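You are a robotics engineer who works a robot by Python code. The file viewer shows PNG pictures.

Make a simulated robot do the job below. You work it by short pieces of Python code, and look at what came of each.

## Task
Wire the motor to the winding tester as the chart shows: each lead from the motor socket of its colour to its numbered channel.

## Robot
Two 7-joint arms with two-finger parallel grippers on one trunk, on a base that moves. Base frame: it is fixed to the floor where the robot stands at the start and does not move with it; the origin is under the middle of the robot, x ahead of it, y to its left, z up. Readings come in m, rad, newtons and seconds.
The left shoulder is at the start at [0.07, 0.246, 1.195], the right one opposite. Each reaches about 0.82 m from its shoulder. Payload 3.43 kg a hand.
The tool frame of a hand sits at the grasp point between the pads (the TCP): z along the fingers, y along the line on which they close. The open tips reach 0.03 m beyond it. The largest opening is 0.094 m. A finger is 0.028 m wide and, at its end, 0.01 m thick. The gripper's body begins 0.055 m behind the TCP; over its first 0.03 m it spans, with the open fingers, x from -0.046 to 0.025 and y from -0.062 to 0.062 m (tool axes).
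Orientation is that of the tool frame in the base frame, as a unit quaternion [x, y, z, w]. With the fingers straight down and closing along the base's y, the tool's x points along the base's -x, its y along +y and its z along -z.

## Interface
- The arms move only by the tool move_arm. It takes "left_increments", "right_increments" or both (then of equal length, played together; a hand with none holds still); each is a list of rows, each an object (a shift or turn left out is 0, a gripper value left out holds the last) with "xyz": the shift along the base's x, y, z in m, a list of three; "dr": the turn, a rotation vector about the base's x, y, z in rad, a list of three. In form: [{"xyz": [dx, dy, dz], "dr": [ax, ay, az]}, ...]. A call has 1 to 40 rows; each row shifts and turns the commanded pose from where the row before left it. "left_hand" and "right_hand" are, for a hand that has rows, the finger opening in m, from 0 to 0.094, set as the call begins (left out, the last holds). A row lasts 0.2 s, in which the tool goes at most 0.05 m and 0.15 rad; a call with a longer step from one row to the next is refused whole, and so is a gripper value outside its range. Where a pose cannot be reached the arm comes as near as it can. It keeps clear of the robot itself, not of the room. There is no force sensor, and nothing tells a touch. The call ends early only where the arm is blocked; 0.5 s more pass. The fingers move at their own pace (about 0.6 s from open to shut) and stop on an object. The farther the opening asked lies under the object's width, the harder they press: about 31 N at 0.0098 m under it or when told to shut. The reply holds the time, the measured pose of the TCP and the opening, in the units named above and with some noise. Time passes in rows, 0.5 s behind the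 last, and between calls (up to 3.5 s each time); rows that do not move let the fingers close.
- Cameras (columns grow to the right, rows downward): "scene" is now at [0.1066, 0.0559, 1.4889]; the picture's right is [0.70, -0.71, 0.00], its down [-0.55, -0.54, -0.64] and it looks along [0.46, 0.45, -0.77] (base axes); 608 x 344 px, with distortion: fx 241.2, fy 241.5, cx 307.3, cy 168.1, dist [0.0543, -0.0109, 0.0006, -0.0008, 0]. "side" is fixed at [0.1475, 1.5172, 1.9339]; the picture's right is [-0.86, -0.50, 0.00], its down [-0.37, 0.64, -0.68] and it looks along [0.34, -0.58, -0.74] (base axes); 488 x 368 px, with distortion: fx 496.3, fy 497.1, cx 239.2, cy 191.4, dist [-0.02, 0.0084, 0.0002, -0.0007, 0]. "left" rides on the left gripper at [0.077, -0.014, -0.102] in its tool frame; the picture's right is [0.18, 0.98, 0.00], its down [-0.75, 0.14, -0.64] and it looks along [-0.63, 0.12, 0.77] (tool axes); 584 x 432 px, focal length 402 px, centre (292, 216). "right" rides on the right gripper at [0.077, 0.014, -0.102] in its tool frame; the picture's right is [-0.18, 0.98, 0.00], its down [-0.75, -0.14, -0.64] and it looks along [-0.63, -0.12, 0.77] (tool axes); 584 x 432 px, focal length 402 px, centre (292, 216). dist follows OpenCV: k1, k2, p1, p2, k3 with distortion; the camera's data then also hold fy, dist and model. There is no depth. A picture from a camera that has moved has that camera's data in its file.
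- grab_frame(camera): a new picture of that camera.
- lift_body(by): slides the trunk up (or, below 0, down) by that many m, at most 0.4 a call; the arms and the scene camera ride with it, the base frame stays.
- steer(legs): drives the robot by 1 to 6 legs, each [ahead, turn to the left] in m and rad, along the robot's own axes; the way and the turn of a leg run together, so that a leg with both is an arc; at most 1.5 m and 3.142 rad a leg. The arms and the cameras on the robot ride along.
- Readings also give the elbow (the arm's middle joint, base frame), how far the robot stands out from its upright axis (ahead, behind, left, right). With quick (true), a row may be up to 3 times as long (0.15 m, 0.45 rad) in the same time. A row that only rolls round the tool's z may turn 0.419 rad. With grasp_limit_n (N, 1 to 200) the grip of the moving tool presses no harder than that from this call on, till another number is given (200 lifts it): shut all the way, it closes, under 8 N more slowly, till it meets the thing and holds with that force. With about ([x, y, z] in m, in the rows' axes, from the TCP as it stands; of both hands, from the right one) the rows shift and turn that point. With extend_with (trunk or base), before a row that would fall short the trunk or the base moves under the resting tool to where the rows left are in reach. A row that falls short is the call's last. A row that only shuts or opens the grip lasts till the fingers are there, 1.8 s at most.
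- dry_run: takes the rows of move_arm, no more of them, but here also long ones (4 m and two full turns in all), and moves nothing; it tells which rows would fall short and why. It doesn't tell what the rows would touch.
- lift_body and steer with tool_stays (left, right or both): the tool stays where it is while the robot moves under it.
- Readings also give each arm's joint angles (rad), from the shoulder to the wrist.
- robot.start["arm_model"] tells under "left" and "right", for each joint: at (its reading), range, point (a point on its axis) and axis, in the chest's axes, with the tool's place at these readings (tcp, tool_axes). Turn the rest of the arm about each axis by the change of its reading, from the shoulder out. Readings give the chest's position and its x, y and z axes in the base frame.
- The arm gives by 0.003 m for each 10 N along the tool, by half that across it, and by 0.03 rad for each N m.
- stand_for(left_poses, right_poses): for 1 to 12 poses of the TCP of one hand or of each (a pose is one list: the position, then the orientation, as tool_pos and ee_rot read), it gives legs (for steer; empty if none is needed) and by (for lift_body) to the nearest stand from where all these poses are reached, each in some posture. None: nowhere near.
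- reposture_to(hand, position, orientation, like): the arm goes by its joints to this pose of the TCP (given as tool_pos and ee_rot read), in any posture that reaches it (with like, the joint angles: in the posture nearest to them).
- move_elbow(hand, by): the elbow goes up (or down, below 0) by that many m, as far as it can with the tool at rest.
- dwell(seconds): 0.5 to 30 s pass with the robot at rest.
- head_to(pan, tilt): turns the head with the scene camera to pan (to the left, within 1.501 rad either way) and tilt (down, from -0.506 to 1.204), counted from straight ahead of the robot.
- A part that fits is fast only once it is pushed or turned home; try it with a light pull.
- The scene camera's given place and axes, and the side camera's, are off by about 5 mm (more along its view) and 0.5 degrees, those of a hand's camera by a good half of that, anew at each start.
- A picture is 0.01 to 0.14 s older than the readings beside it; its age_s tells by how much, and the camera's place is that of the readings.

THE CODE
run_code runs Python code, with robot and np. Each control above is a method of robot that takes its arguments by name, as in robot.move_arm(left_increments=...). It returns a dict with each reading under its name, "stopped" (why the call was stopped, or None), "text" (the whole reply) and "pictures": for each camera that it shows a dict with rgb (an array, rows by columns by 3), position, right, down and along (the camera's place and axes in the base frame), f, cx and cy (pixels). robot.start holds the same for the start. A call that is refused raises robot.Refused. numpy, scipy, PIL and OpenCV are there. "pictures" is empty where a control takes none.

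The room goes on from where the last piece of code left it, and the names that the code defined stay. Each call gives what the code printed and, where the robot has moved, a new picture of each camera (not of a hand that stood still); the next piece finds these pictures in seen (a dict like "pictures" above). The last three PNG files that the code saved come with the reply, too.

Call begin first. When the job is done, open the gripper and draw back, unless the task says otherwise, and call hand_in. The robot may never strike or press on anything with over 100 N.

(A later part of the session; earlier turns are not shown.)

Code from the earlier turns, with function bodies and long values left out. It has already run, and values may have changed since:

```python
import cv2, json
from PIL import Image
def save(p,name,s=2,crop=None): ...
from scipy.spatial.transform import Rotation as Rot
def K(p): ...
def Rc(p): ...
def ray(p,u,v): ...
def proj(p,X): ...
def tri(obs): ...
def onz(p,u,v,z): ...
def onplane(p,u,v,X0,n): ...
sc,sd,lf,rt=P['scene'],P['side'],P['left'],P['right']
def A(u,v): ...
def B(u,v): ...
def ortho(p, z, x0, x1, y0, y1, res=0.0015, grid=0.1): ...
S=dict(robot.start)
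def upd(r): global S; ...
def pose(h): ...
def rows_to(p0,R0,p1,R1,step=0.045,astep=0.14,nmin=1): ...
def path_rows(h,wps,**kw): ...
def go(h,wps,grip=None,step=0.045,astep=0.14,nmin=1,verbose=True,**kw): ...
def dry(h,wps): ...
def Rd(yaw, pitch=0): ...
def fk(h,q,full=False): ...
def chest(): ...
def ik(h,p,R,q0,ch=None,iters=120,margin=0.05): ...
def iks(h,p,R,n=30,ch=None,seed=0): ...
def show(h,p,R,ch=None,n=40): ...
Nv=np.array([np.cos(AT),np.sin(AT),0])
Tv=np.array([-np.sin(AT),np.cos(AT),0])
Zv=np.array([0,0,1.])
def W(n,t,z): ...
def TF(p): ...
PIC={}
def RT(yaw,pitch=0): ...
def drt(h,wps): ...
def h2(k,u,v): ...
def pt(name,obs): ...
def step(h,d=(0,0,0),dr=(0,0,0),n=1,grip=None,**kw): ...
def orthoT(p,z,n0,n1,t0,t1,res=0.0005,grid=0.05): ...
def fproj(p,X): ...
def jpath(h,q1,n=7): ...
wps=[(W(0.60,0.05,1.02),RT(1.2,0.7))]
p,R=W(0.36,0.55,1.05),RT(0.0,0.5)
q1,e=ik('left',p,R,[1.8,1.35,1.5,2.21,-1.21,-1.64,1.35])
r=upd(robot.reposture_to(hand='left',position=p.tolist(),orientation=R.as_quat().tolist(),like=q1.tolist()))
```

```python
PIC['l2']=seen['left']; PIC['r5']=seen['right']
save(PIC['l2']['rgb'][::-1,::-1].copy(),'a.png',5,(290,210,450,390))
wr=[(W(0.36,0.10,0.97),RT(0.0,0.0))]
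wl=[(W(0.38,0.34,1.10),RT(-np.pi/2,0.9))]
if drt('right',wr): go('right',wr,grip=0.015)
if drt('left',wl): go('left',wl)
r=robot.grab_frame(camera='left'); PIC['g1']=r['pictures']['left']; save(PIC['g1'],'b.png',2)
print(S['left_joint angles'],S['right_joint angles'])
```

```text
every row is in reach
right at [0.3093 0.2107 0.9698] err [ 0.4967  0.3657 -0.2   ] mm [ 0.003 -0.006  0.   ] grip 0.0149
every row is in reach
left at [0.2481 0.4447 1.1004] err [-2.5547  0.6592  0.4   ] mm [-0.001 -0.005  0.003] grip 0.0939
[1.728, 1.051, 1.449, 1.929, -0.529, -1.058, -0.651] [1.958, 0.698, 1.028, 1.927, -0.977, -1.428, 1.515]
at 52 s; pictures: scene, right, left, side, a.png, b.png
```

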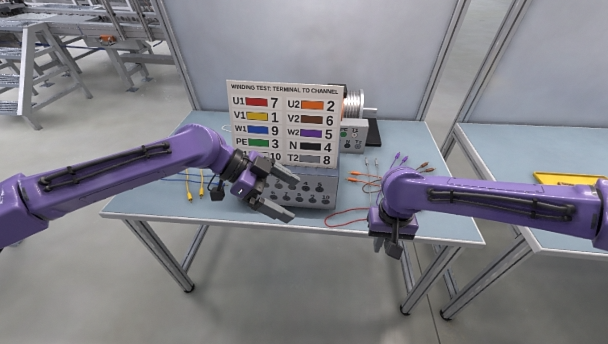

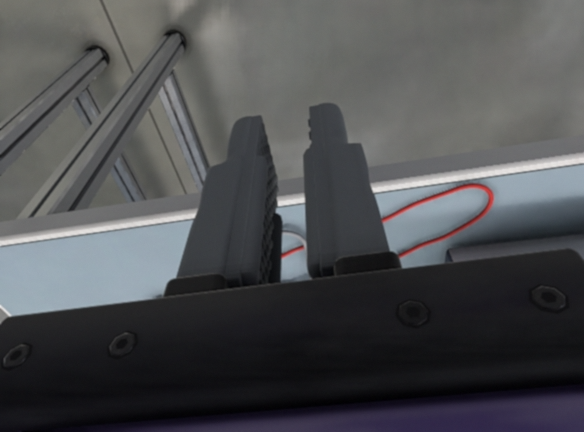

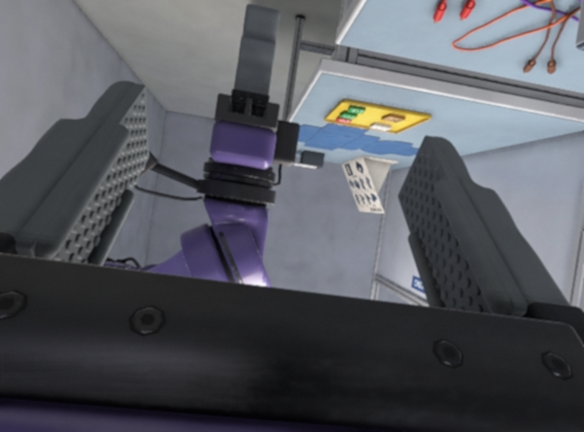

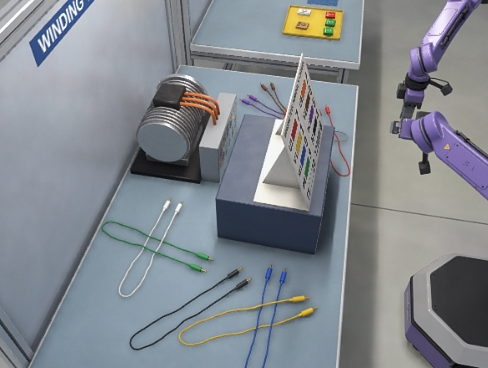

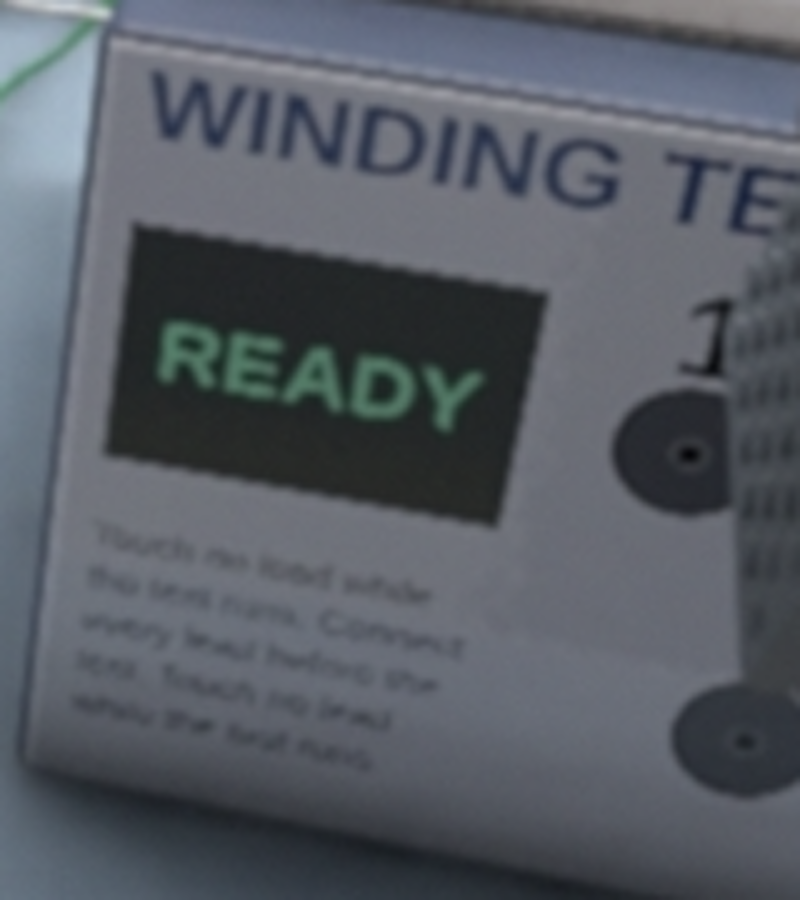

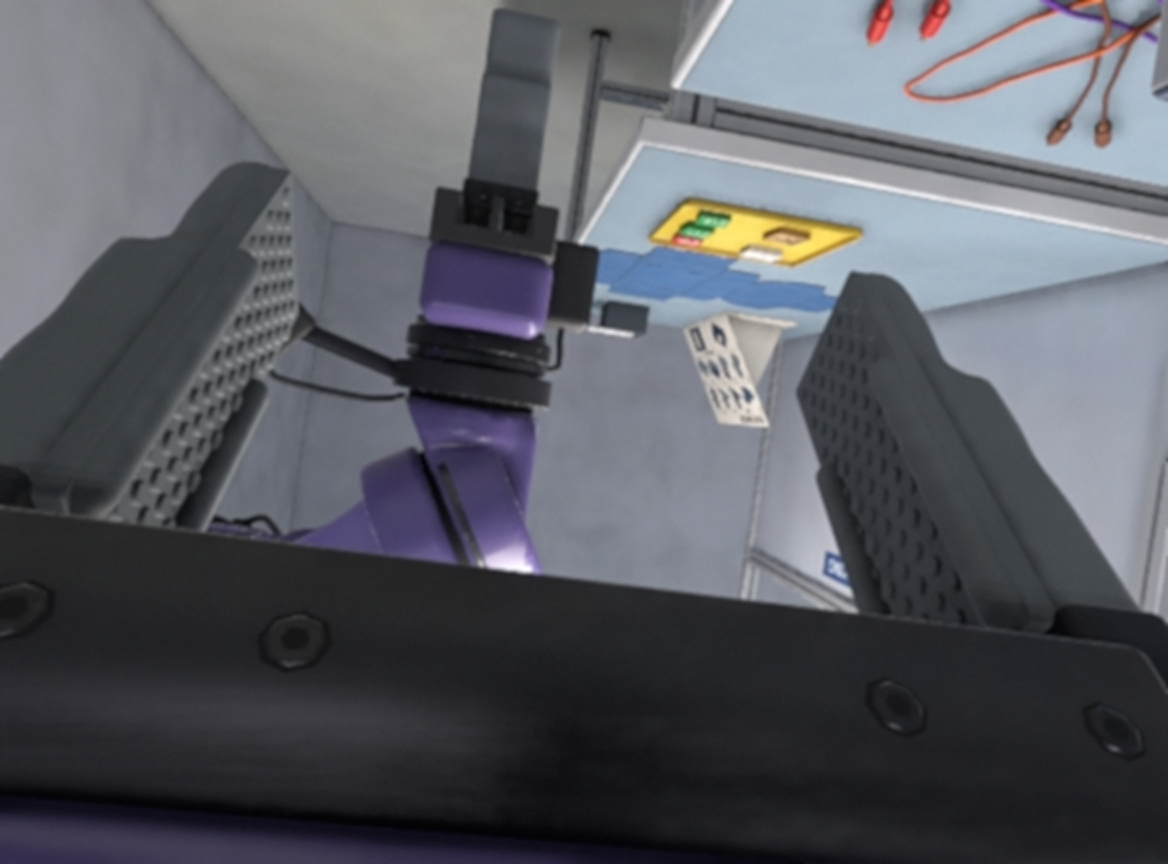

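```python
def orthoP(p,O,ex,ey,xr,yr,res=0.00025,grid=0.01,lab=2):
    # image right = ex, image down = ey
    xs=np.arange(xr[0],xr[1],res); ys=np.arange(yr[0],yr[1],res)
    X,Y=np.meshgrid(xs,ys)
    pts=O+X.reshape(-1,1)*ex+Y.reshape(-1,1)*ey
    uv=fproj(p,pts).reshape(X.shape+(2,)).astype(np.float32)
    im=np.ascontiguousarray(cv2.remap(p['rgb'],uv[...,0],uv[...,1],cv2.INTER_CUBIC))
    if grid:
        gx=np.arange(np.ceil(xr[0]/grid-1e-6),xr[1]/grid); gy=np.arange(np.ceil(yr[0]/grid-1e-6),yr[1]/grid)
        for a in gx:
            c=int(round((a*grid-xr[0])/res))
            if a%lab==0: cv2.putText(im,'%d'%round(a*grid*1000),(c-10,12),0,0.4,(255,255,0),1)
            for b in gy:
                cv2.drawMarker(im,(c,int(round((b*grid-yr[0])/res))),(255,255,0),cv2.MARKER_CROSS,3)
        for b in gy:
            if b%lab==0: cv2.putText(im,'%d'%round(b*grid*1000),(2,int(round((b*grid-yr[0])/res))+4),0,0.4,(255,255,0),1)
    return im
def grab(c): return robot.grab_frame(camera=c)['pictures'][c]
go('right',[(W(0.39,0.10,0.985),RT(0.0,0.0))])
g=grab('left'); p,R=pose('right'); M=R.as_matrix()
Image.fromarray(orthoP(g,p+M[:,1]*0.02,M[:,0],M[:,2],(-0.08,0.12),(-0.2,0.04))).save('a.png')
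wr=[(W(0.38,0.10,0.985),RT(np.pi/2,0.0))]
if drt('right',wr): go('right',wr)
g=grab('left'); p,R=pose('right'); M=R.as_matrix()
Image.fromarray(orthoP(g,p-M[:,0]*0.02,M[:,1],M[:,2],(-0.1,0.1),(-0.2,0.04))).save('b.png')
```

```text
right at [0.3366 0.2201 0.9839] err [-0.6136  0.1296 -1.1   ] mm [-0.001  0.004  0.002] grip 0.0149
every row is in reach
right at [0.329  0.2161 0.9875] err [ 1.2565 -0.6583  2.5   ] mm [-0.    -0.    -0.003] grip 0.0149
at 56 s; pictures: scene, right, side, a.png, b.png
```

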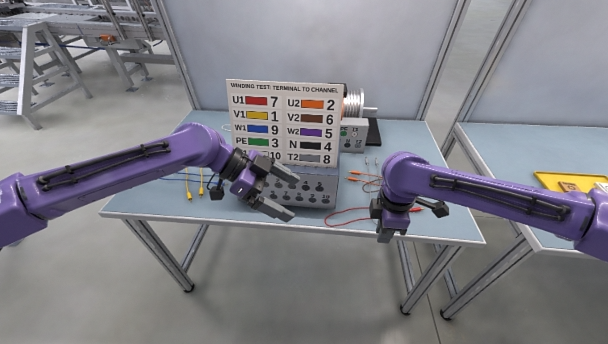

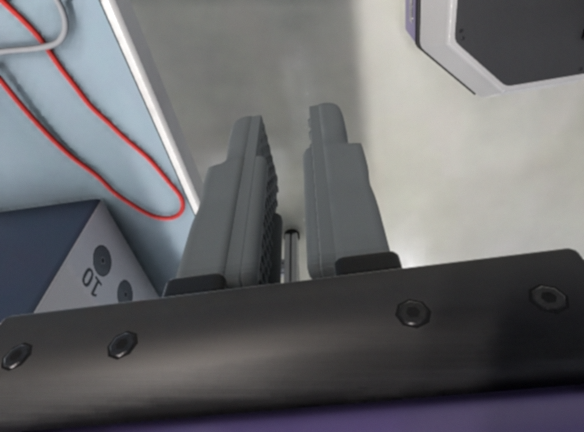

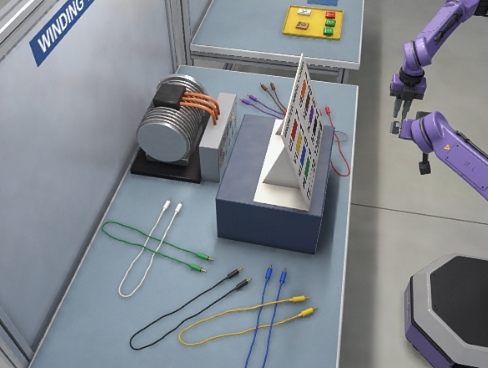

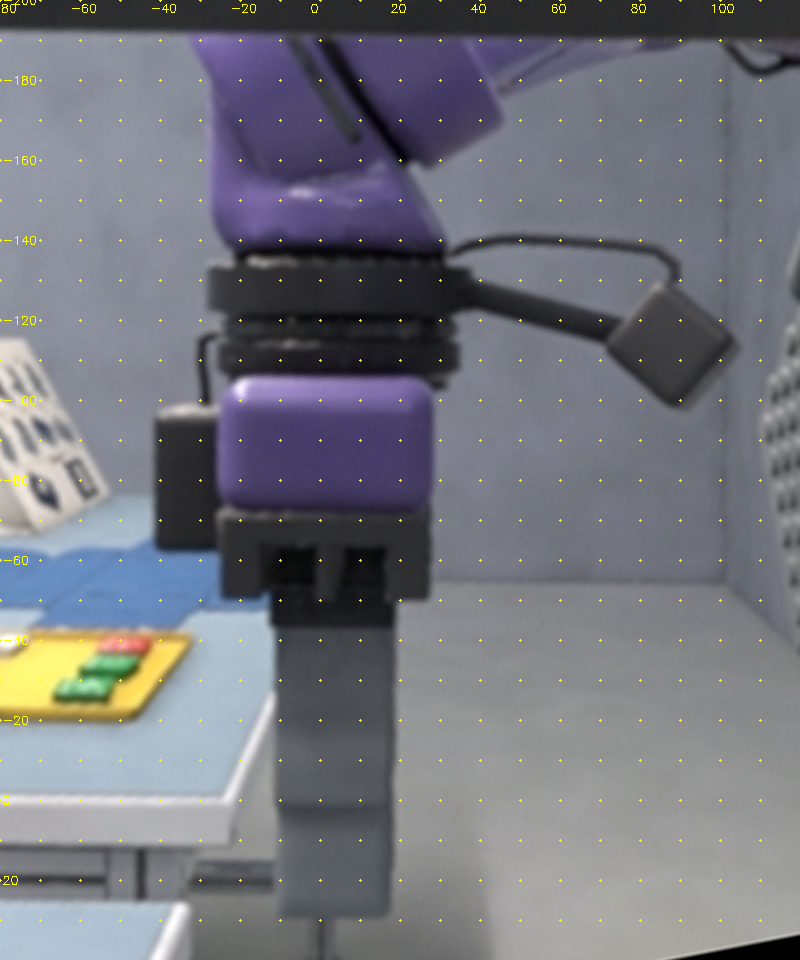

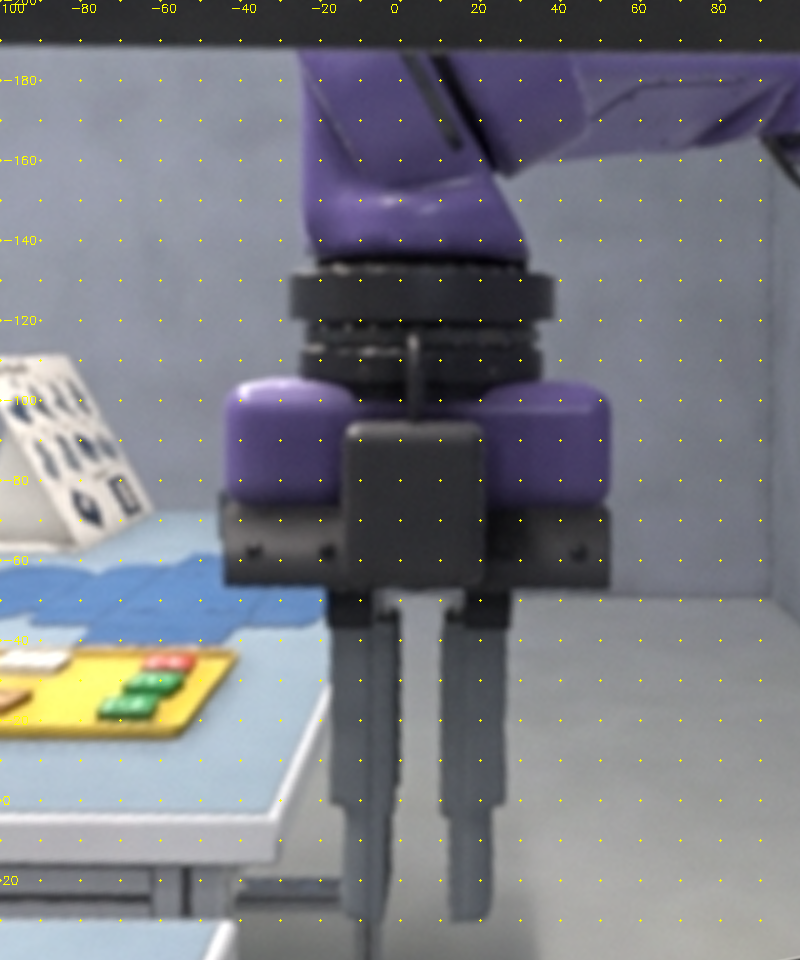

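```python
wl=[(W(0.33,0.62,1.03),RT(-0.5,0.5))]
if drt('left',wl): go('left',wl)
wr=[(W(0.33,0.10,0.98),RT(0.3,0.5))]
if drt('right',wr): go('right',wr,grip=0.094)
upd(robot.steer(legs=[[0.12,0]]))
wr=[(W(0.47,0.32,0.93),RT(0.0,0.5))]
if drt('right',wr): go('right',wr)
def snap(h):
    step(h); g=grab(h); g['tp'],g['tR']=pose(h); g['hand']=h; return g
g=snap('right'); PIC['c1']=g
print(g['tR'].inv().apply(g['position']-g['tp']), g['tR'].as_matrix().T@Rc(g))
print(robot.grab_frame(camera='right').keys())
save(g,'a.png',2)
```

```text
every row is in reach
left at [0.1138 0.6928 1.0286] err [ 0.4328 -0.3435 -1.4   ] mm [-0.002  0.001 -0.003] grip 0.0939
every row is in reach
right at [0.2806 0.2002 0.9806] err [ 0.207  -0.4982  0.6   ] mm [ 0.005 -0.001 -0.005] grip 0.0941
every row is in reach
right at [0.3403 0.4541 0.9318] err [-2.0097  0.0911  1.8   ] mm [ 0.001 -0.006 -0.001] grip 0.0941
[ 0.0763  0.0158 -0.1012] [[-0.1822 -0.7533 -0.6319]
 [ 0.9833 -0.1389 -0.118 ]
 [ 0.0011 -0.6428  0.766 ]]
dict_keys(['stopped', 'text', 'taken', 'pictures'])
at 65 s; pictures: scene, right, left, side, a.png
```

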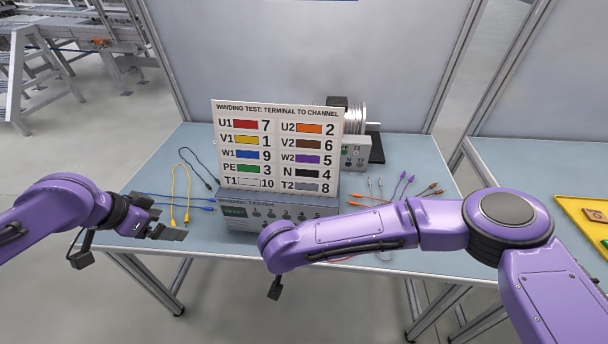

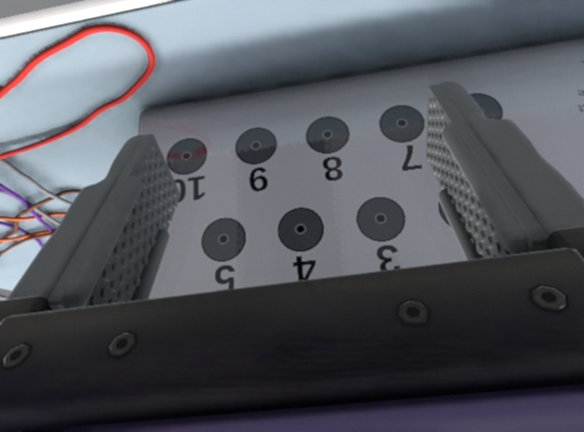

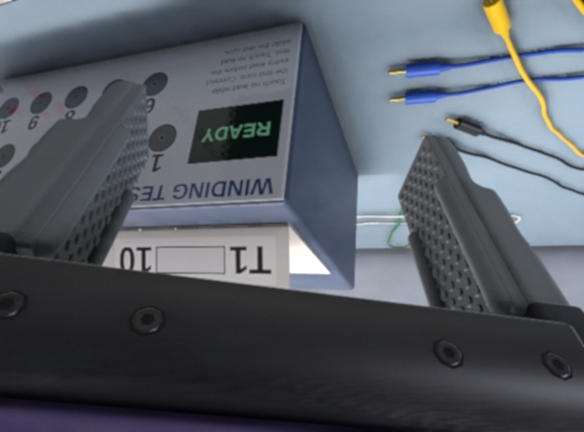

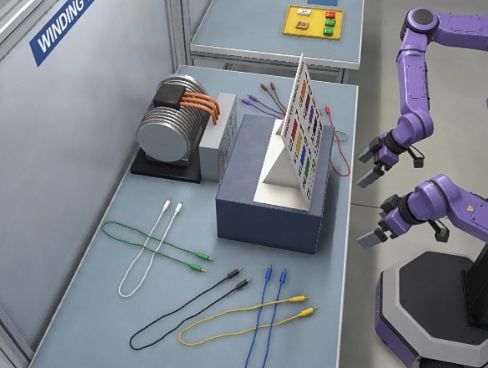

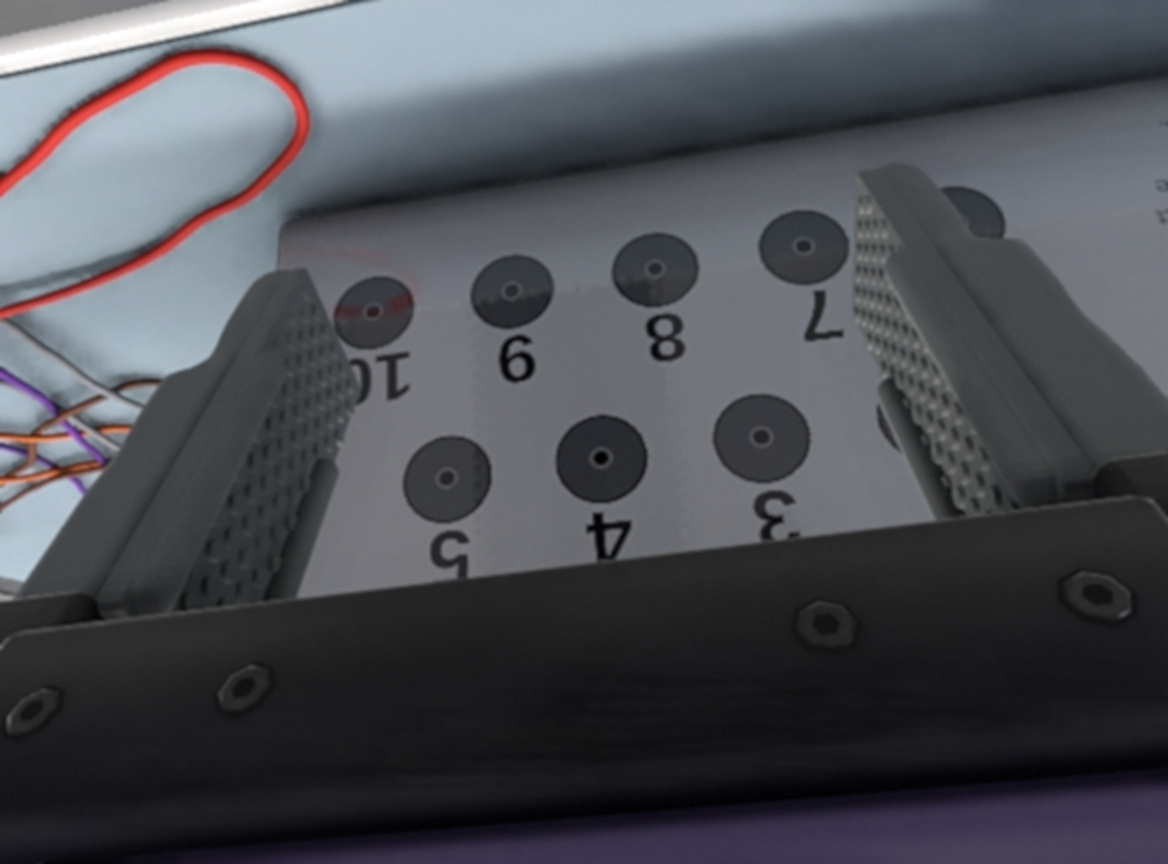

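```python
for i in range(6):
    r=upd(robot.dwell(seconds=0.5)); g=grab('right'); p,R=pose('right')
    print(TF(p),S['right_ee_rot'],R.inv().apply(g['position']-p),TF(g['position']),g['along'],S['right_joint angles'])
r=robot.grab_frame(camera='right'); print(r['text'],r['taken'])
print(S['right_tool_pos'],type(S['right_tool_pos']))
```

```text
[0.4683 0.3207 0.9316] [-0.157, 0.955, 0.042, 0.247] [ 0.0763  0.0157 -0.1013] [0.3525 0.3363 0.9832] [ 0.9127  0.1861 -0.3638] [1.613, 0.086, 1.257, 1.77, -1.632, -1.607, 2.295]
[0.4684 0.3205 0.9317] [-0.157, 0.955, 0.042, 0.247] [ 0.0763  0.0157 -0.1012] [0.3526 0.3362 0.9832] [ 0.9128  0.186  -0.3638] [1.613, 0.086, 1.257, 1.77, -1.632, -1.607, 2.295]
[0.4683 0.3204 0.9317] [-0.157, 0.955, 0.042, 0.247] [ 0.0754  0.015  -0.102 ] [0.3529 0.3353 0.9843] [ 0.9122  0.1856 -0.3652] [1.613, 0.086, 1.257, 1.77, -1.632, -1.607, 2.295]
[0.4683 0.3204 0.9317] [-0.157, 0.955, 0.042, 0.247] [ 0.0754  0.015  -0.102 ] [0.3529 0.3353 0.9843] [ 0.9122  0.1856 -0.3652] [1.613, 0.086, 1.257, 1.77, -1.632, -1.607, 2.295]
[0.4683 0.3204 0.9317] [-0.157, 0.955, 0.042, 0.247] [ 0.0754  0.015  -0.102 ] [0.3529 0.3353 0.9843] [ 0.9122  0.1856 -0.3652] [1.613, 0.086, 1.257, 1.77, -1.632, -1.607, 2.295]
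[0.4683 0.3204 0.9317] [-0.157, 0.955, 0.042, 0.247] [ 0.0754  0.015  -0.1021] [0.3529 0.3353 0.9844] [ 0.9122  0.1856 -0.3652] [1.613, 0.086, 1.257, 1.77, -1.632, -1.607, 2.295]
taken 
[0.3406, 0.4539, 0.9317] <class 'list'>
at 68 s; pictures: scene, side
```

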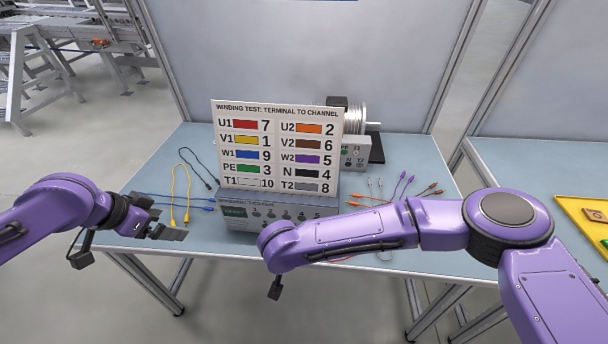

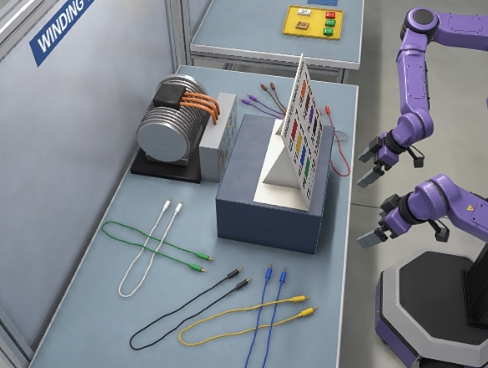

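```python
EST={}
def reset(h):
    p,R=pose(h); EST[h]={'p':p.copy(),'R':R,'n':1.0,'last':p.copy()}
def fuse(h,free=True):
    E=EST[h]; p,R=pose(h); e=p-E['p']; er=(R*E['R'].inv()).as_rotvec()
    if free and np.linalg.norm(p-E['last'])>0.0006 and np.linalg.norm(e)<0.0035:
        E['n']=min(E['n']+1,12); k=1/E['n']
        E['p']=E['p']+k*e; E['R']=Rot.from_rotvec(k*er)*E['R']
    E['last']=p.copy(); return e,er
def cur(h): return EST[h]['p'].copy(),EST[h]['R']
def path_rows(h,wps,**kw):
    p,R=cur(h); rows=[]
    for w in wps:
        p1=p if w[0] is None else np.array(w[0],float); R1=R if w[1] is None else w[1]
        rows+=rows_to(p,R,p1,R1,**kw); p,R=p1,R1
    return rows,p,R
class Fail(Exception): pass
def go(h,wps,grip=None,step=0.045,astep=0.14,nmin=1,verbose=False,free=True,check=True,pad=0,**kw):
    rows,p,R=path_rows(h,wps,step=step,astep=astep,nmin=nmin)
    rows+=[{'xyz':[0,0,0]}]*pad
    if check and len(rows)>1:
        r0,_,_=path_rows(h,wps,step=10,astep=10)
        t=robot.dry_run(**{h+'_increments':r0})['text']
        if 'fall short' in t: raise Fail(t)
    for i in range(0,len(rows),40):
        a={h+'_increments':rows[i:i+40]}
        if grip is not None: a[h+'_hand']=grip
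        r=upd(robot.move_arm(**a,**kw))
        if r['stopped']:
            reset(h); raise Fail('stopped: '+str(r['stopped'])+' at '+str(TF(pose(h)[0])))
    EST[h]['p'],EST[h]['R']=p,R
    e,er=fuse(h,free)
    if free and (np.linalg.norm(e)>0.004 or np.linalg.norm(er)>0.02):
        print('!! off',h,TF(e)*1000,TF(er),r['text'][:200])
    if verbose: print(h,'at',TF(pose(h)[0]),'err',np.round(TF(e)*1000,1),np.round(TF(er),3),'grip',S[h+'_grip_width'])
    return e,er
def snap(h):
    g=grab(h); g['tp'],g['tR']=cur(h); g['mp'],g['mR']=pose(h); g['hand']=h; return g
reset('left');reset('right')
CAL={'left':[],'right':[]}
def lookpose(h,target,d,yaw,pitch,roll=0,uv=(292,150)):
    # tool pose so that target lies at pixel uv, distance d
    R=RT(yaw,pitch)*Rot.from_euler('z',roll)
    s=1 if h=='right' else -1
    Rm=np.array([[-0.18*s,0.98,0],[-0.75,-0.14*s,-0.64],[-0.63,-0.12*s,0.77]]).T
    v=Rm@np.array([(uv[0]-292)/402,(uv[1]-216)/402,1]); v/=np.linalg.norm(v)
    return target-R.apply(np.array([0.077,0.014*s,-0.102])+d*v),R
tg=W(0.578,0.33,0.872)
views=[(0.25,0,0.5,0),(0.25,0.5,0.5,0),(0.27,0.7,0.2,0),(0.3,0.3,0.7,0.3),(0.3,0,0.1,0),(0.26,-0.3,0.5,0),(0.30,0.2,0.5,0.7),(0.3,0.5,0.6,-0.6),(0.34,0.2,0.4,0),(0.22,0.2,0.4,0),(0.28,0.4,0.9,0),(0.28,0.8,0.6,0.5)]
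for v in views:
    p,R=lookpose('right',tg,*v,uv=(292,170))
    print(v,TF(p),end=' ')
    try: go('right',[(p,R)],pad=1,verbose=True); CAL['right'].append(snap('right'))
    except Fail as e: print(e)
def sheet(ims,name,cols=4,s=0.6):
    ims=[cv2.resize(i['rgb'] if isinstance(i,dict) else i,None,fx=s,fy=s,interpolation=cv2.INTER_AREA if s<1 else cv2.INTER_CUBIC) for i in ims]
    while len(ims)%cols: ims.append(np.zeros_like(ims[0]))
    Image.fromarray(np.vstack([np.hstack(ims[i:i+cols]) for i in range(0,len(ims),cols)])).save(name)
sheet(CAL['right'],'a.png')
```

```text
(0.25, 0, 0.5, 0) [0.476  0.3418 0.9381] right at [0.4755 0.3425 0.937 ] err [-0.5  0.7 -1.1] [0.004 0.002 0.001] grip 0.0941
(0.25, 0.5, 0.5, 0) [0.4828 0.2914 0.9381] right at [0.483  0.2923 0.9382] err [0.1 0.8 0.1] [-0.     0.     0.006] grip 0.0941
(0.27, 0.7, 0.2, 0) [0.4989 0.2814 0.9796] right at [0.4995 0.2809 0.9795] err [ 0.6 -0.5 -0.1] [-0.006 -0.001  0.004] grip 0.0941
(0.3, 0.3, 0.7, 0.3) [0.4187 0.3239 0.9368] right at [0.4203 0.3234 0.9357] err [ 1.5 -0.4 -1.1] [-0.003  0.003 -0.005] grip 0.0941
(0.3, 0, 0.1, 0) [0.4788 0.3469 1.0115] right at [0.4784 0.3471 1.0108] err [-0.4  0.2 -0.7] [-0.002  0.003  0.001] grip 0.0941
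(0.26, -0.3, 0.5, 0) [0.476  0.375  0.9429] right at [0.4777 0.3739 0.9425] err [ 1.7 -1.1 -0.4] [ 0.006 -0.001 -0.001] grip 0.0941
(0.3, 0.2, 0.5, 0.7) [0.4483 0.3727 0.9766] right at [0.4486 0.3733 0.9784] err [0.3 0.6 1.8] [-0.003  0.006 -0.001] grip 0.0941
(0.3, 0.5, 0.6, -0.6) [0.463  0.2285 0.9498] right at [0.4618 0.2302 0.9491] err [-1.2  1.7 -0.7] [-0.004 -0.     0.003] grip 0.0941
(0.34, 0.2, 0.4, 0) [0.4083 0.3171 0.9984] right at [0.41   0.3173 0.9978] err [ 1.8  0.2 -0.6] [-0.     0.002 -0.005] grip 0.0941
(0.22, 0.2, 0.4, 0) [0.5074 0.3245 0.9312] right at [0.5071 0.3251 0.9306] err [-0.3  0.6 -0.6] [-0.004  0.002  0.001] grip 0.0941
(0.28, 0.4, 0.9, 0) [0.4346 0.2855 0.8961] right at [0.4349 0.2854 0.896 ] err [ 0.3 -0.1 -0.1] [-0.001  0.001 -0.001] grip 0.0941
(0.28, 0.8, 0.6, 0.5) [0.458  0.2761 0.9483] right at [0.4581 0.276  0.9492] err [ 0.1 -0.1  0.9] [-0.004 -0.002 -0.001] grip 0.0941
at 87 s; pictures: scene, right, side, a.png
```

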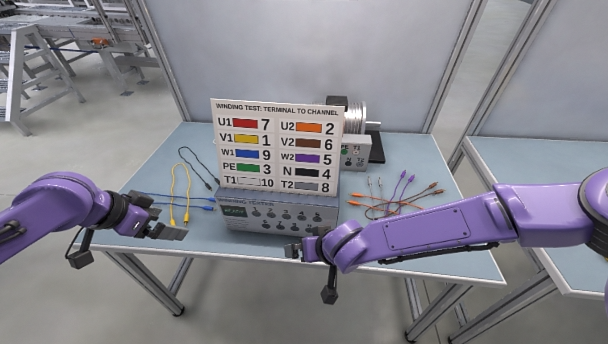

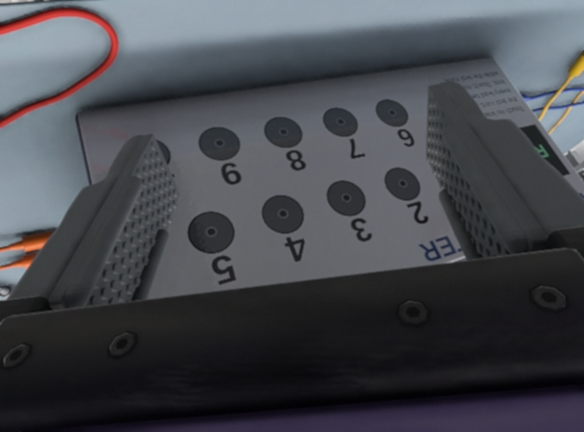

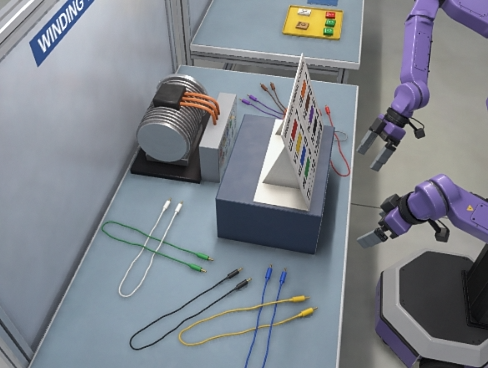

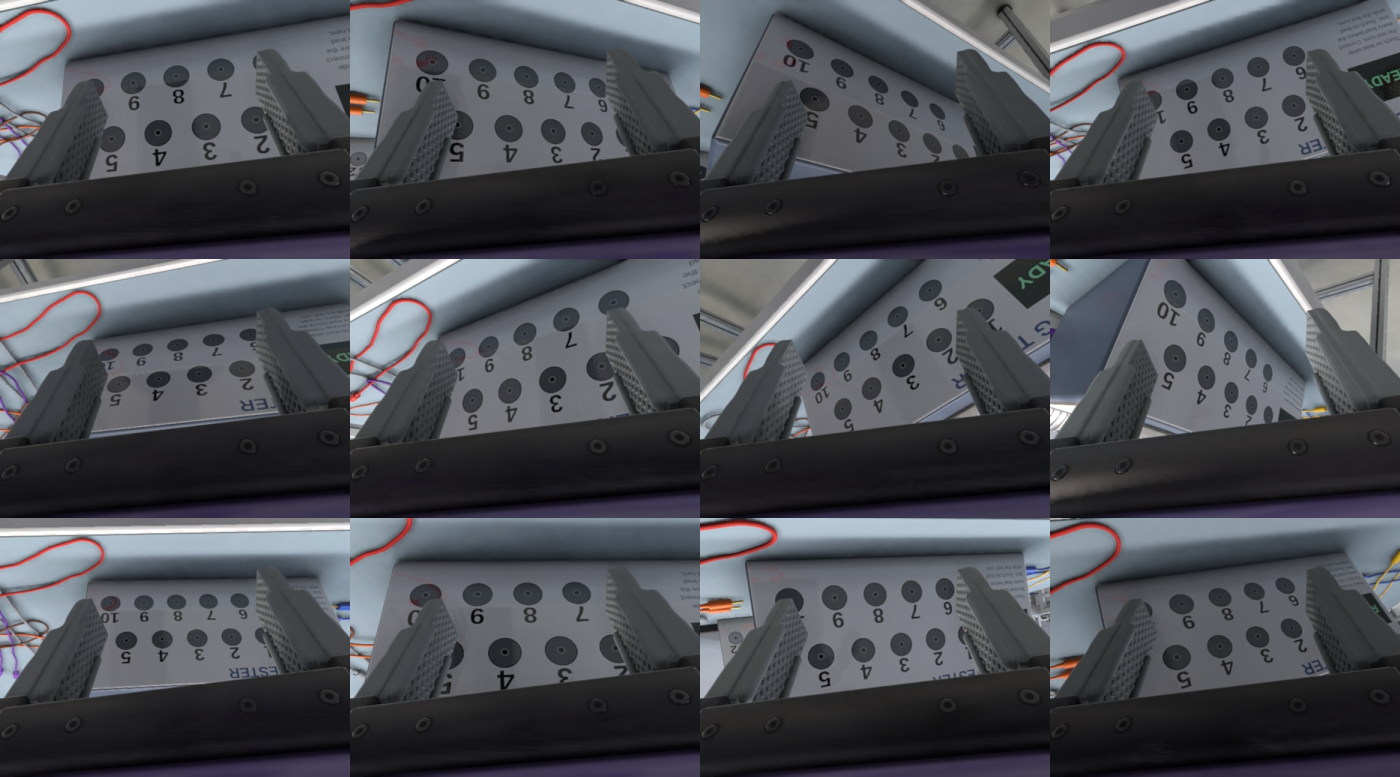

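```python
go('right',[(W(0.45,0.0,1.0),RT(0.3,0.5))],verbose=True)
for v in views:
    v=(v[0],-v[1],v[2],-v[3])
    p,R=lookpose('left',tg,*v,uv=(292,170))
    print(v,TF(p),end=' ')
    try: go('left',[(p,R)],pad=1,verbose=True); CAL['left'].append(snap('left'))
    except Fail as e: print(e)
sheet(CAL['left'],'a.png')
g=CAL['right'][0]
g=PIC['c1']
for nm,u,v in [('10',372,312),('9',511,291),('8',654,269),('7',803,246),('5',447,478),('4',601,457),('3',761,436)]:
    print(nm,TF(onplane(*h2('c1',u,v),W(0.578,0,0),Nv)))
```

```text
right at [0.4508 0.0016 0.9978] err [ 0.8  1.6 -2.2] [ 0.006  0.003 -0.002] grip 0.0941
(0.25, 0, 0.5, 0) [0.476  0.3182 0.9381] left at [0.4757 0.3186 0.9389] err [-0.2  0.3  0.8] [-0.001  0.002  0.002] grip 0.0939
(0.25, -0.5, 0.5, 0) [0.4828 0.3686 0.9381] left at [0.4836 0.3672 0.9368] err [ 0.8 -1.4 -1.3] [ 0.002 -0.004 -0.002] grip 0.0939
(0.27, -0.7, 0.2, 0) [0.4989 0.3786 0.9796] left at [0.4996 0.3789 0.9798] err [0.7 0.3 0.2] [ 0.001 -0.005  0.003] grip 0.0939
(0.3, -0.3, 0.7, -0.3) [0.4187 0.3361 0.9368] left at [0.4176 0.3363 0.937 ] err [-1.1  0.2  0.2] [-0.006 -0.002  0.001] grip 0.0939
(0.3, 0, 0.1, 0) [0.4788 0.3131 1.0115] left at [0.4794 0.3127 1.0122] err [ 0.7 -0.4  0.7] [-0.003 -0.001  0.001] grip 0.0939
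(0.26, 0.3, 0.5, 0) [0.476  0.285  0.9429] left at [0.4761 0.2866 0.9431] err [0.1 1.5 0.2] [ 0.003 -0.002  0.003] grip 0.0939
(0.3, -0.2, 0.5, -0.7) [0.4483 0.2873 0.9766] left at [0.4482 0.2861 0.9759] err [-0.  -1.3 -0.7] [0.001 0.001 0.002] grip 0.0939
(0.3, -0.5, 0.6, 0.6) [0.463  0.4315 0.9498] left at [0.4634 0.4326 0.9498] err [ 0.4  1.1 -0. ] [-0.002 -0.002 -0.003] grip 0.0939
(0.34, -0.2, 0.4, 0) [0.4083 0.3429 0.9984] left at [0.4089 0.3431 0.999 ] err [0.6 0.1 0.6] [-0.001 -0.001 -0.001] grip 0.0939
(0.22, -0.2, 0.4, 0) [0.5074 0.3355 0.9312] left at [0.5077 0.3355 0.9304] err [ 0.2  0.1 -0.8] [ 0.001  0.002 -0.   ] grip 0.0939
(0.28, -0.4, 0.9, 0) [0.4346 0.3745 0.8961] left at [0.4356 0.3744 0.8952] err [ 1.  -0.1 -0.9] [ 0.003  0.    -0.001] grip 0.0939
(0.28, -0.8, 0.6, -0.5) [0.458  0.3839 0.9483] left at [0.458  0.3837 0.9491] err [ 0.  -0.2  0.8] [-0.001 -0.003  0.003] grip 0.0939
10 [0.578  0.24   0.8401]
9 [0.578  0.2883 0.841 ]
8 [0.578  0.3357 0.8417]
7 [0.578  0.3831 0.8423]
5 [0.578  0.2645 0.9028]
4 [0.578  0.3123 0.903 ]
3 [0.578  0.3596 0.9034]
at 110 s; pictures: scene, right, left, side, a.png
```

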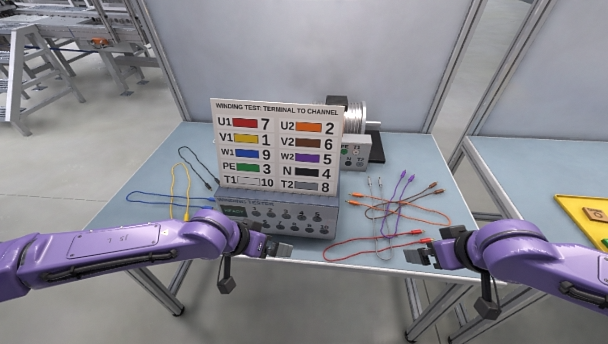

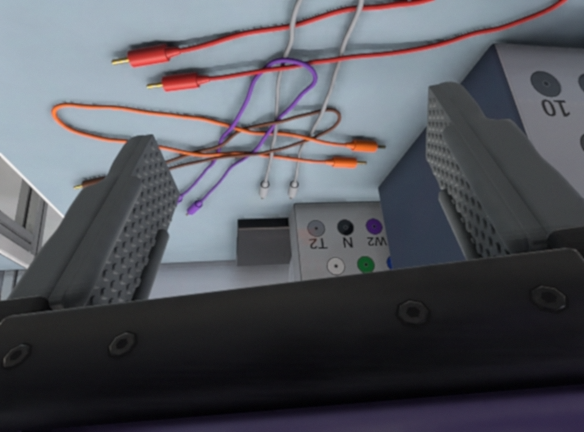

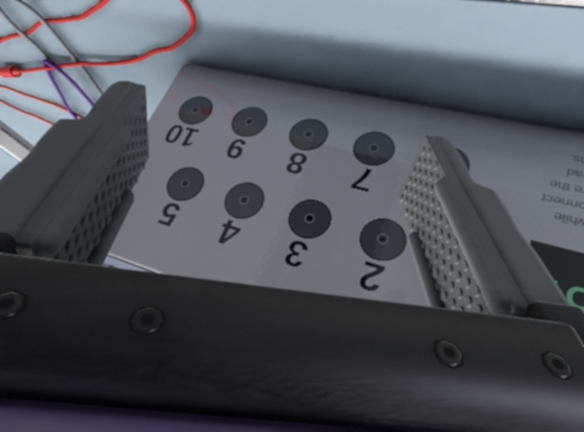

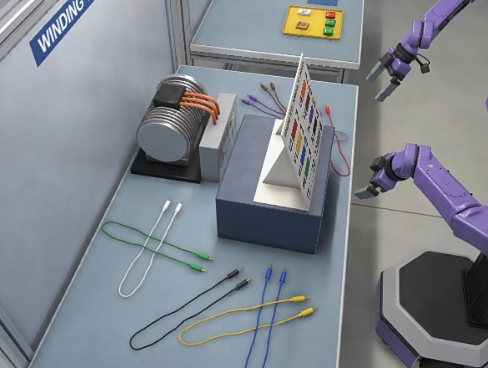

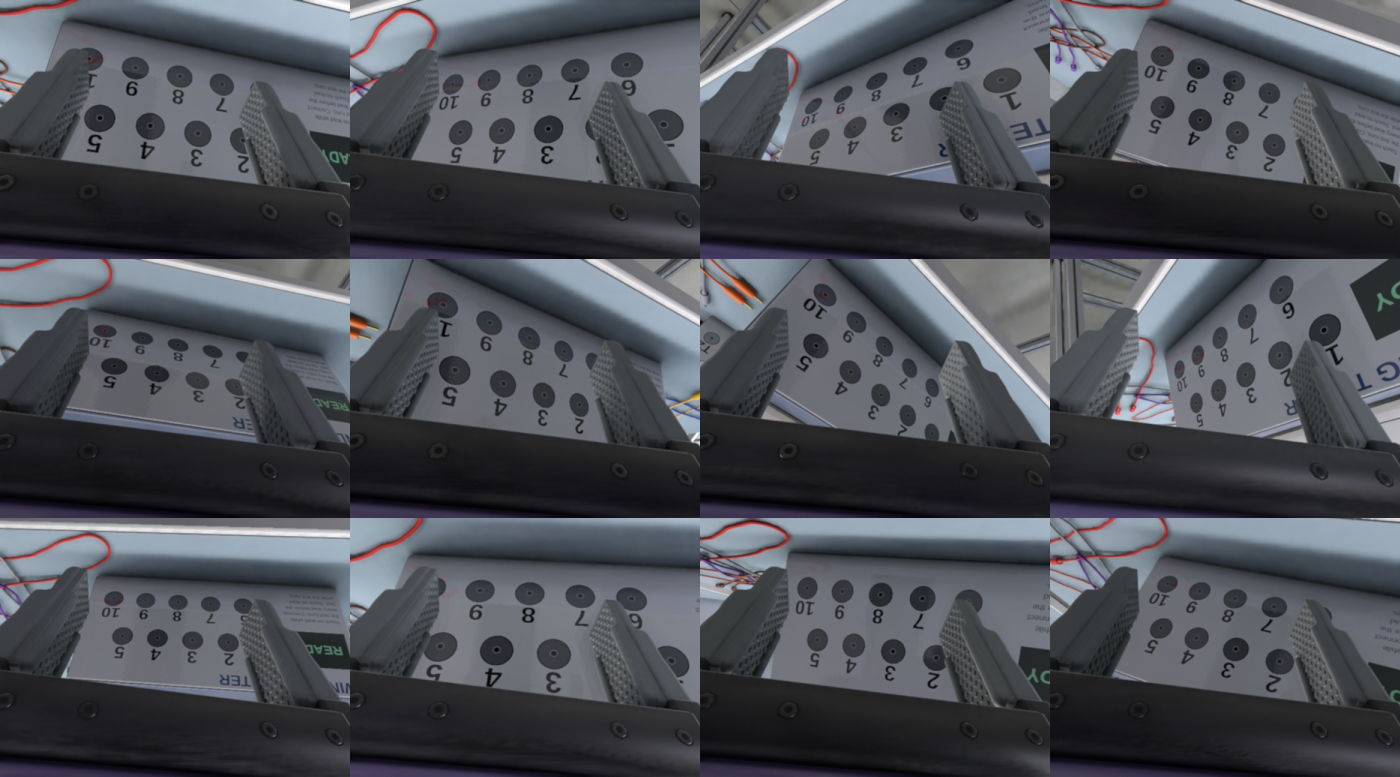

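```python
from scipy.optimize import least_squares
from scipy.ndimage import map_coordinates, gaussian_filter
def mk_mask(h):
    m=np.zeros((432,584),np.uint8)
    if h=='right':
        polys=[[(0,313),(584,243),(584,432),(0,432)],[(0,300),(50,228),(78,183),(102,178),(128,134),(156,130),(184,194),(150,305)],[(424,82),(462,78),(488,114),(513,116),(584,203),(584,260),(462,265),(423,160)]]
    else:
        polys=[[(0,249),(584,320),(584,432),(0,432)],[(0,205),(56,116),(86,113),(112,79),(148,80),(151,160),(108,268),(0,260)],[(426,132),(450,134),(476,182),(498,186),(560,300),(584,310),(584,330),(428,312),(395,195)]]
    for p_ in polys: cv2.fillPoly(m,[np.array(p_,np.int32)],1)
    return m
MASK={h:mk_mask(h) for h in('left','right')}
def samp(img,uv): 
    if img.ndim==2: return map_coordinates(img,[uv[:,1],uv[:,0]],order=1,mode='nearest')
    return np.stack([map_coordinates(img[...,k],[uv[:,1],uv[:,0]],order=1,mode='nearest') for k in range(3)],1)
def disc(g,X,ex,ey,R0=0.0135,search=0.008,mask=None,minfrac=0.6):
    img=g.setdefault('f32',g['rgb'].astype(np.float32))
    th=np.linspace(0,2*np.pi,48,endpoint=False); U=np.cos(th)[:,None]*ex+np.sin(th)[:,None]*ey
    def valid(uv):
        ok=(uv[:,0]>2)&(uv[:,0]<img.shape[1]-3)&(uv[:,1]>2)&(uv[:,1]<img.shape[0]-3)
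        if mask is not None: ok&=samp(mask.astype(np.float32),uv)<0.01
        return ok
    best=None
    offs=np.arange(-search,search+1e-9,0.001)
    for a in offs:
        for b in offs:
            c=X+a*ex+b*ey; uo=fproj(g,c+U*(R0+0.0015)); ui=fproj(g,c+U*(R0-0.0015)); ok=valid(uo)&valid(ui)
            if ok.mean()<minfrac: continue
            s=np.percentile(np.linalg.norm(samp(img,uo)-samp(img,ui),axis=1)[ok],30)
            if best is None or s>best[0]: best=(s,c)
    if best is None or best[0]<12: return None
    c=best[1]; rr=R0
    for it in range(2):
        rs=np.arange(-0.0025,0.00251,0.0001)+rr
        pts=c+U[:,None,:]*rs[None,:,None]; uv=fproj(g,pts.reshape(-1,3))
        ok=valid(uv).reshape(48,-1).all(1); v=samp(img,uv).reshape(48,-1,3)
        v=gaussian_filter(v,(0,3,0)); gr=np.linalg.norm(np.gradient(v,axis=1),axis=2)
        w=np.maximum(gr-0.6*gr.max(1,keepdims=True),0); re=(w*rs).sum(1)/(w.sum(1)+1e-9)
        if ok.mean()<minfrac: return None
        Am=np.c_[np.cos(th),np.sin(th),np.ones(48)][ok]; y=re[ok]
        sol=least_squares(lambda x:(Am@x-y)*1000,[0,0,rr],loss='cauchy',f_scale=0.2); x=sol.x
        c=c+x[0]*ex+x[1]*ey; rr=x[2]
    return fproj(g,c)[0],rr,np.median(np.abs(sol.fun)),c
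def tester_grid(x):
    n,t,z,a,sp,dz,off=x
    ax=np.cos(a)*Nv+np.sin(a)*Tv; ay=-np.sin(a)*Nv+np.cos(a)*Tv; O=W(n,t,z); G={}
    for i in range(5):
        G[10-i]=O+ay*sp*i; G[5-i]=O+ay*(sp*i+off)+Zv*dz
    return G,ax,ay
xt=np.array([0.5765,0.24,0.841,-0.025,0.0477,0.062,0.024])
G,ax,ay=tester_grid(xt)
for h in CAL:
    for g in CAL[h]:
        g['det']={}
        for k,X in G.items():
            d=disc(g,X,ay,Zv,mask=MASK[h],minfrac=0.8)
            if d is not None and d[2]<0.2: g['det'][k]=d[0]; g.setdefault('rad',[]).append(d[1])
        print(h,len(g['det']),np.round(np.array(g['rad'])*1000,1))
```

```text
left 6 [14. 14. 14. 14. 14. 14.]
left 8 [14.2 14.2 14.1 14.1 14.2 14.1 14.1 14.1]
left 9 [14.2 14.4 14.2 14.3 14.2 14.3 14.2 14.2 14.3]
left 8 [13.9 14.  13.8 13.9 13.9 14.  13.9 13.9]
left 7 [14.  14.  13.9 13.9 13.9 14.1 13.8]
left 8 [14.  13.9 13.9 13.9 13.9 13.9 13.8 13.9]
left 9 [13.8 13.8 13.7 13.8 13.7 13.8 13.6 13.7 13.6]
left 9 [14.1 14.2 14.1 14.2 14.2 14.2 14.1 14.2 14.1]
left 8 [13.9 13.9 13.8 13.8 13.9 13.9 13.8 13.9]
left 5 [14.1 14.1 14.1 14.2 14. ]
left 7 [14.  14.1 14.  14.1 14.  13.9 13.9]
left 8 [14.1 14.1 14.  14.1 14.1 14.  14.  14. ]
right 5 [13.9 13.8 13.9 13.9 13.9]
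right 7 [14.  14.  13.9 14.  14.  14.  14. ]
right 8 [14.  13.9 14.1 14.  14.1 13.8 14.  13.9]
right 7 [13.9 13.8 13.8 13.9 13.9 13.8 13.9]
right 6 [13.9 14.  13.9 14.  13.9 14.1]
right 6 [13.9 13.8 13.9 13.9 13.8 13.9]
right 9 [14.  14.1 14.  14.  14.  14.  14.  14.1 14. ]
right 9 [13.9 13.9 13.9 13.9 13.9 13.9 13.8 13.8 13.8]
right 9 [13.8 13.8 13.8 13.8 13.8 13.8 13.7 13.8 13.7]
right 5 [14.  14.  14.1 14.1 14.1]
right 7 [13.8 13.8 13.8 13.9 13.9 13.8 13.9]
right 8 [13.9 13.9 13.9 13.9 13.9 13.8 13.9 13.8]
at 110 s; pictures: none, as the robot has not moved
```

```python
MOUNT0={}
for h in CAL:
    ts=[g['tR'].inv().apply(g['position']-g['tp']) for g in CAL[h]]; Rs=Rot.from_matrix([g['tR'].as_matrix().T@Rc(g) for g in CAL[h]])
    MOUNT0[h]=(np.mean(ts,0),Rs.mean()); print(h,np.mean(ts,0),np.std(ts,0)*1000,np.std((Rs*Rs.mean().inv()).as_rotvec(),0))
def withcam(g,p,R,mount,f=402.2):
    q=dict(g); M=(R*mount[1]).as_matrix(); q['position']=p+R.apply(mount[0]); q['right'],q['down'],q['along']=M.T; q['f']=f; q['cx']=291.5; q['cy']=215.5; return q
def fitcal(mode,sp=0.0007,sr=0.003):
    allg=[g for h in CAL for g in CAL[h]]
    def unpack(x):
        mt={h:(MOUNT0[h][0]+x[7+6*i:10+6*i],MOUNT0[h][1]*Rot.from_rotvec(x[10+6*i:13+6*i])) for i,h in enumerate(('left','right'))}
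        return mt
    def base(g):
        if mode=='cmd': return g['tp'],g['tR']
        if mode=='meas': return g['mp'],g['mR']
        if mode=='cam':
            R=Rot.from_matrix(Rc(g))*MOUNT0[g['hand']][1].inv(); return g['position']-R.apply(MOUNT0[g['hand']][0]),R
    def res(x):
        G,_,_=tester_grid(x[:7]); mt=unpack(x); out=[];pr=[]
        for j,g in enumerate(allg):
            d=x[20+6*j:26+6*j]; p,R=base(g)
            q=withcam(g,p+d[:3],Rot.from_rotvec(d[3:])*R,mt[g['hand']],402.2+x[19]*1000)
            ks=list(g['det']); out.append((fproj(q,np.array([G[k] for k in ks]))-np.array([g['det'][k] for k in ks])).ravel()/0.15)
            pr.append(np.r_[d[:3]/sp,d[3:]/sr])
        return np.r_[np.concatenate(out),np.concatenate(pr),x[19]*1000/0.05]
    x0=np.r_[xt,np.zeros(13+6*len(allg))]
    s=least_squares(res,x0,x_scale=0.001,loss='soft_l1',f_scale=2)
    D=s.x[20:].reshape(-1,6); n=len(s.fun)-D.size-1
    cov=np.linalg.inv(s.jac.T@s.jac)
    print(mode,'px rms',np.sqrt(np.mean(s.fun[:n]**2))*0.15,'pose dev mm',D[:,:3].std(0)*1000,'rad',D[:,3:].std(0))
    print(' grid',s.x[:7],'+-',np.sqrt(np.diag(cov))[:7]*1000); print(' L',s.x[7:13]*1000,'R',s.x[13:19]*1000,'+-',np.sqrt(np.diag(cov))[13:19]*1000,'f',s.x[19]*1000)
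    return s.x,unpack(s.x),D
RES={m:fitcal(m) for m in('cmd','meas','cam')}
```

```text
left [ 0.0768 -0.0147 -0.1019] [0.5275 0.6641 0.6821] [0.0012 0.0013 0.0014]
right [ 0.0761  0.0143 -0.1017] [0.9053 0.5579 0.9596] [0.0025 0.0017 0.0024]
cmd px rms 0.029925520407315408 pose dev mm [0.35   0.2965 0.494 ] rad [0.0017 0.0012 0.0016]
 grid [ 0.5739  0.2438  0.8455 -0.0241  0.0456  0.0595  0.0229] +- [0.4568 0.6035 0.6957 2.5309 0.2369 0.3102 0.123 ]
 L [-4.8676  4.5144  6.7246 -0.1395  1.1683 -2.2747] R [-4.7533 -0.2939  4.7938 -0.272  -0.4283 -1.5637] +- [0.9123 0.7049 1.3777 1.3077 2.4339 1.4057] f 0.0013012580530087487
meas px rms 0.029665480606250356 pose dev mm [0.4401 0.5221 0.6127] rad [0.0011 0.001  0.001 ]
 grid [ 0.5742  0.2432  0.8456 -0.023   0.0457  0.0596  0.0229] +- [0.4725 0.6236 0.7021 2.4773 0.2429 0.3179 0.1261]
 L [-5.1103  3.8438  6.3792  0.9646  1.744  -2.5481] R [-4.1842 -1.2581  4.2444 -1.7511  1.4907 -0.5354] +- [0.9289 0.7188 1.4187 1.2964 2.3846 1.3758] f 0.0017235864526320588
cam px rms 0.028900099438896706 pose dev mm [0.5594 0.3849 0.5607] rad [0.0009 0.0008 0.0009]
 grid [ 0.5745  0.2425  0.8453 -0.0225  0.0461  0.0602  0.0231] +- [0.4587 0.6192 0.6927 2.4712 0.2395 0.3133 0.1247]
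 L [-3.7549  3.7663  4.4044 -0.0853  2.4656 -2.9565] R [-3.3954 -0.6055  2.3352 -0.2594  0.8553 -2.2275] +- [0.9159 0.7197 1.3963 1.2976 2.3765 1.3637] f 0.0016891876440790848
at 110 s; pictures: none, as the robot has not moved
```

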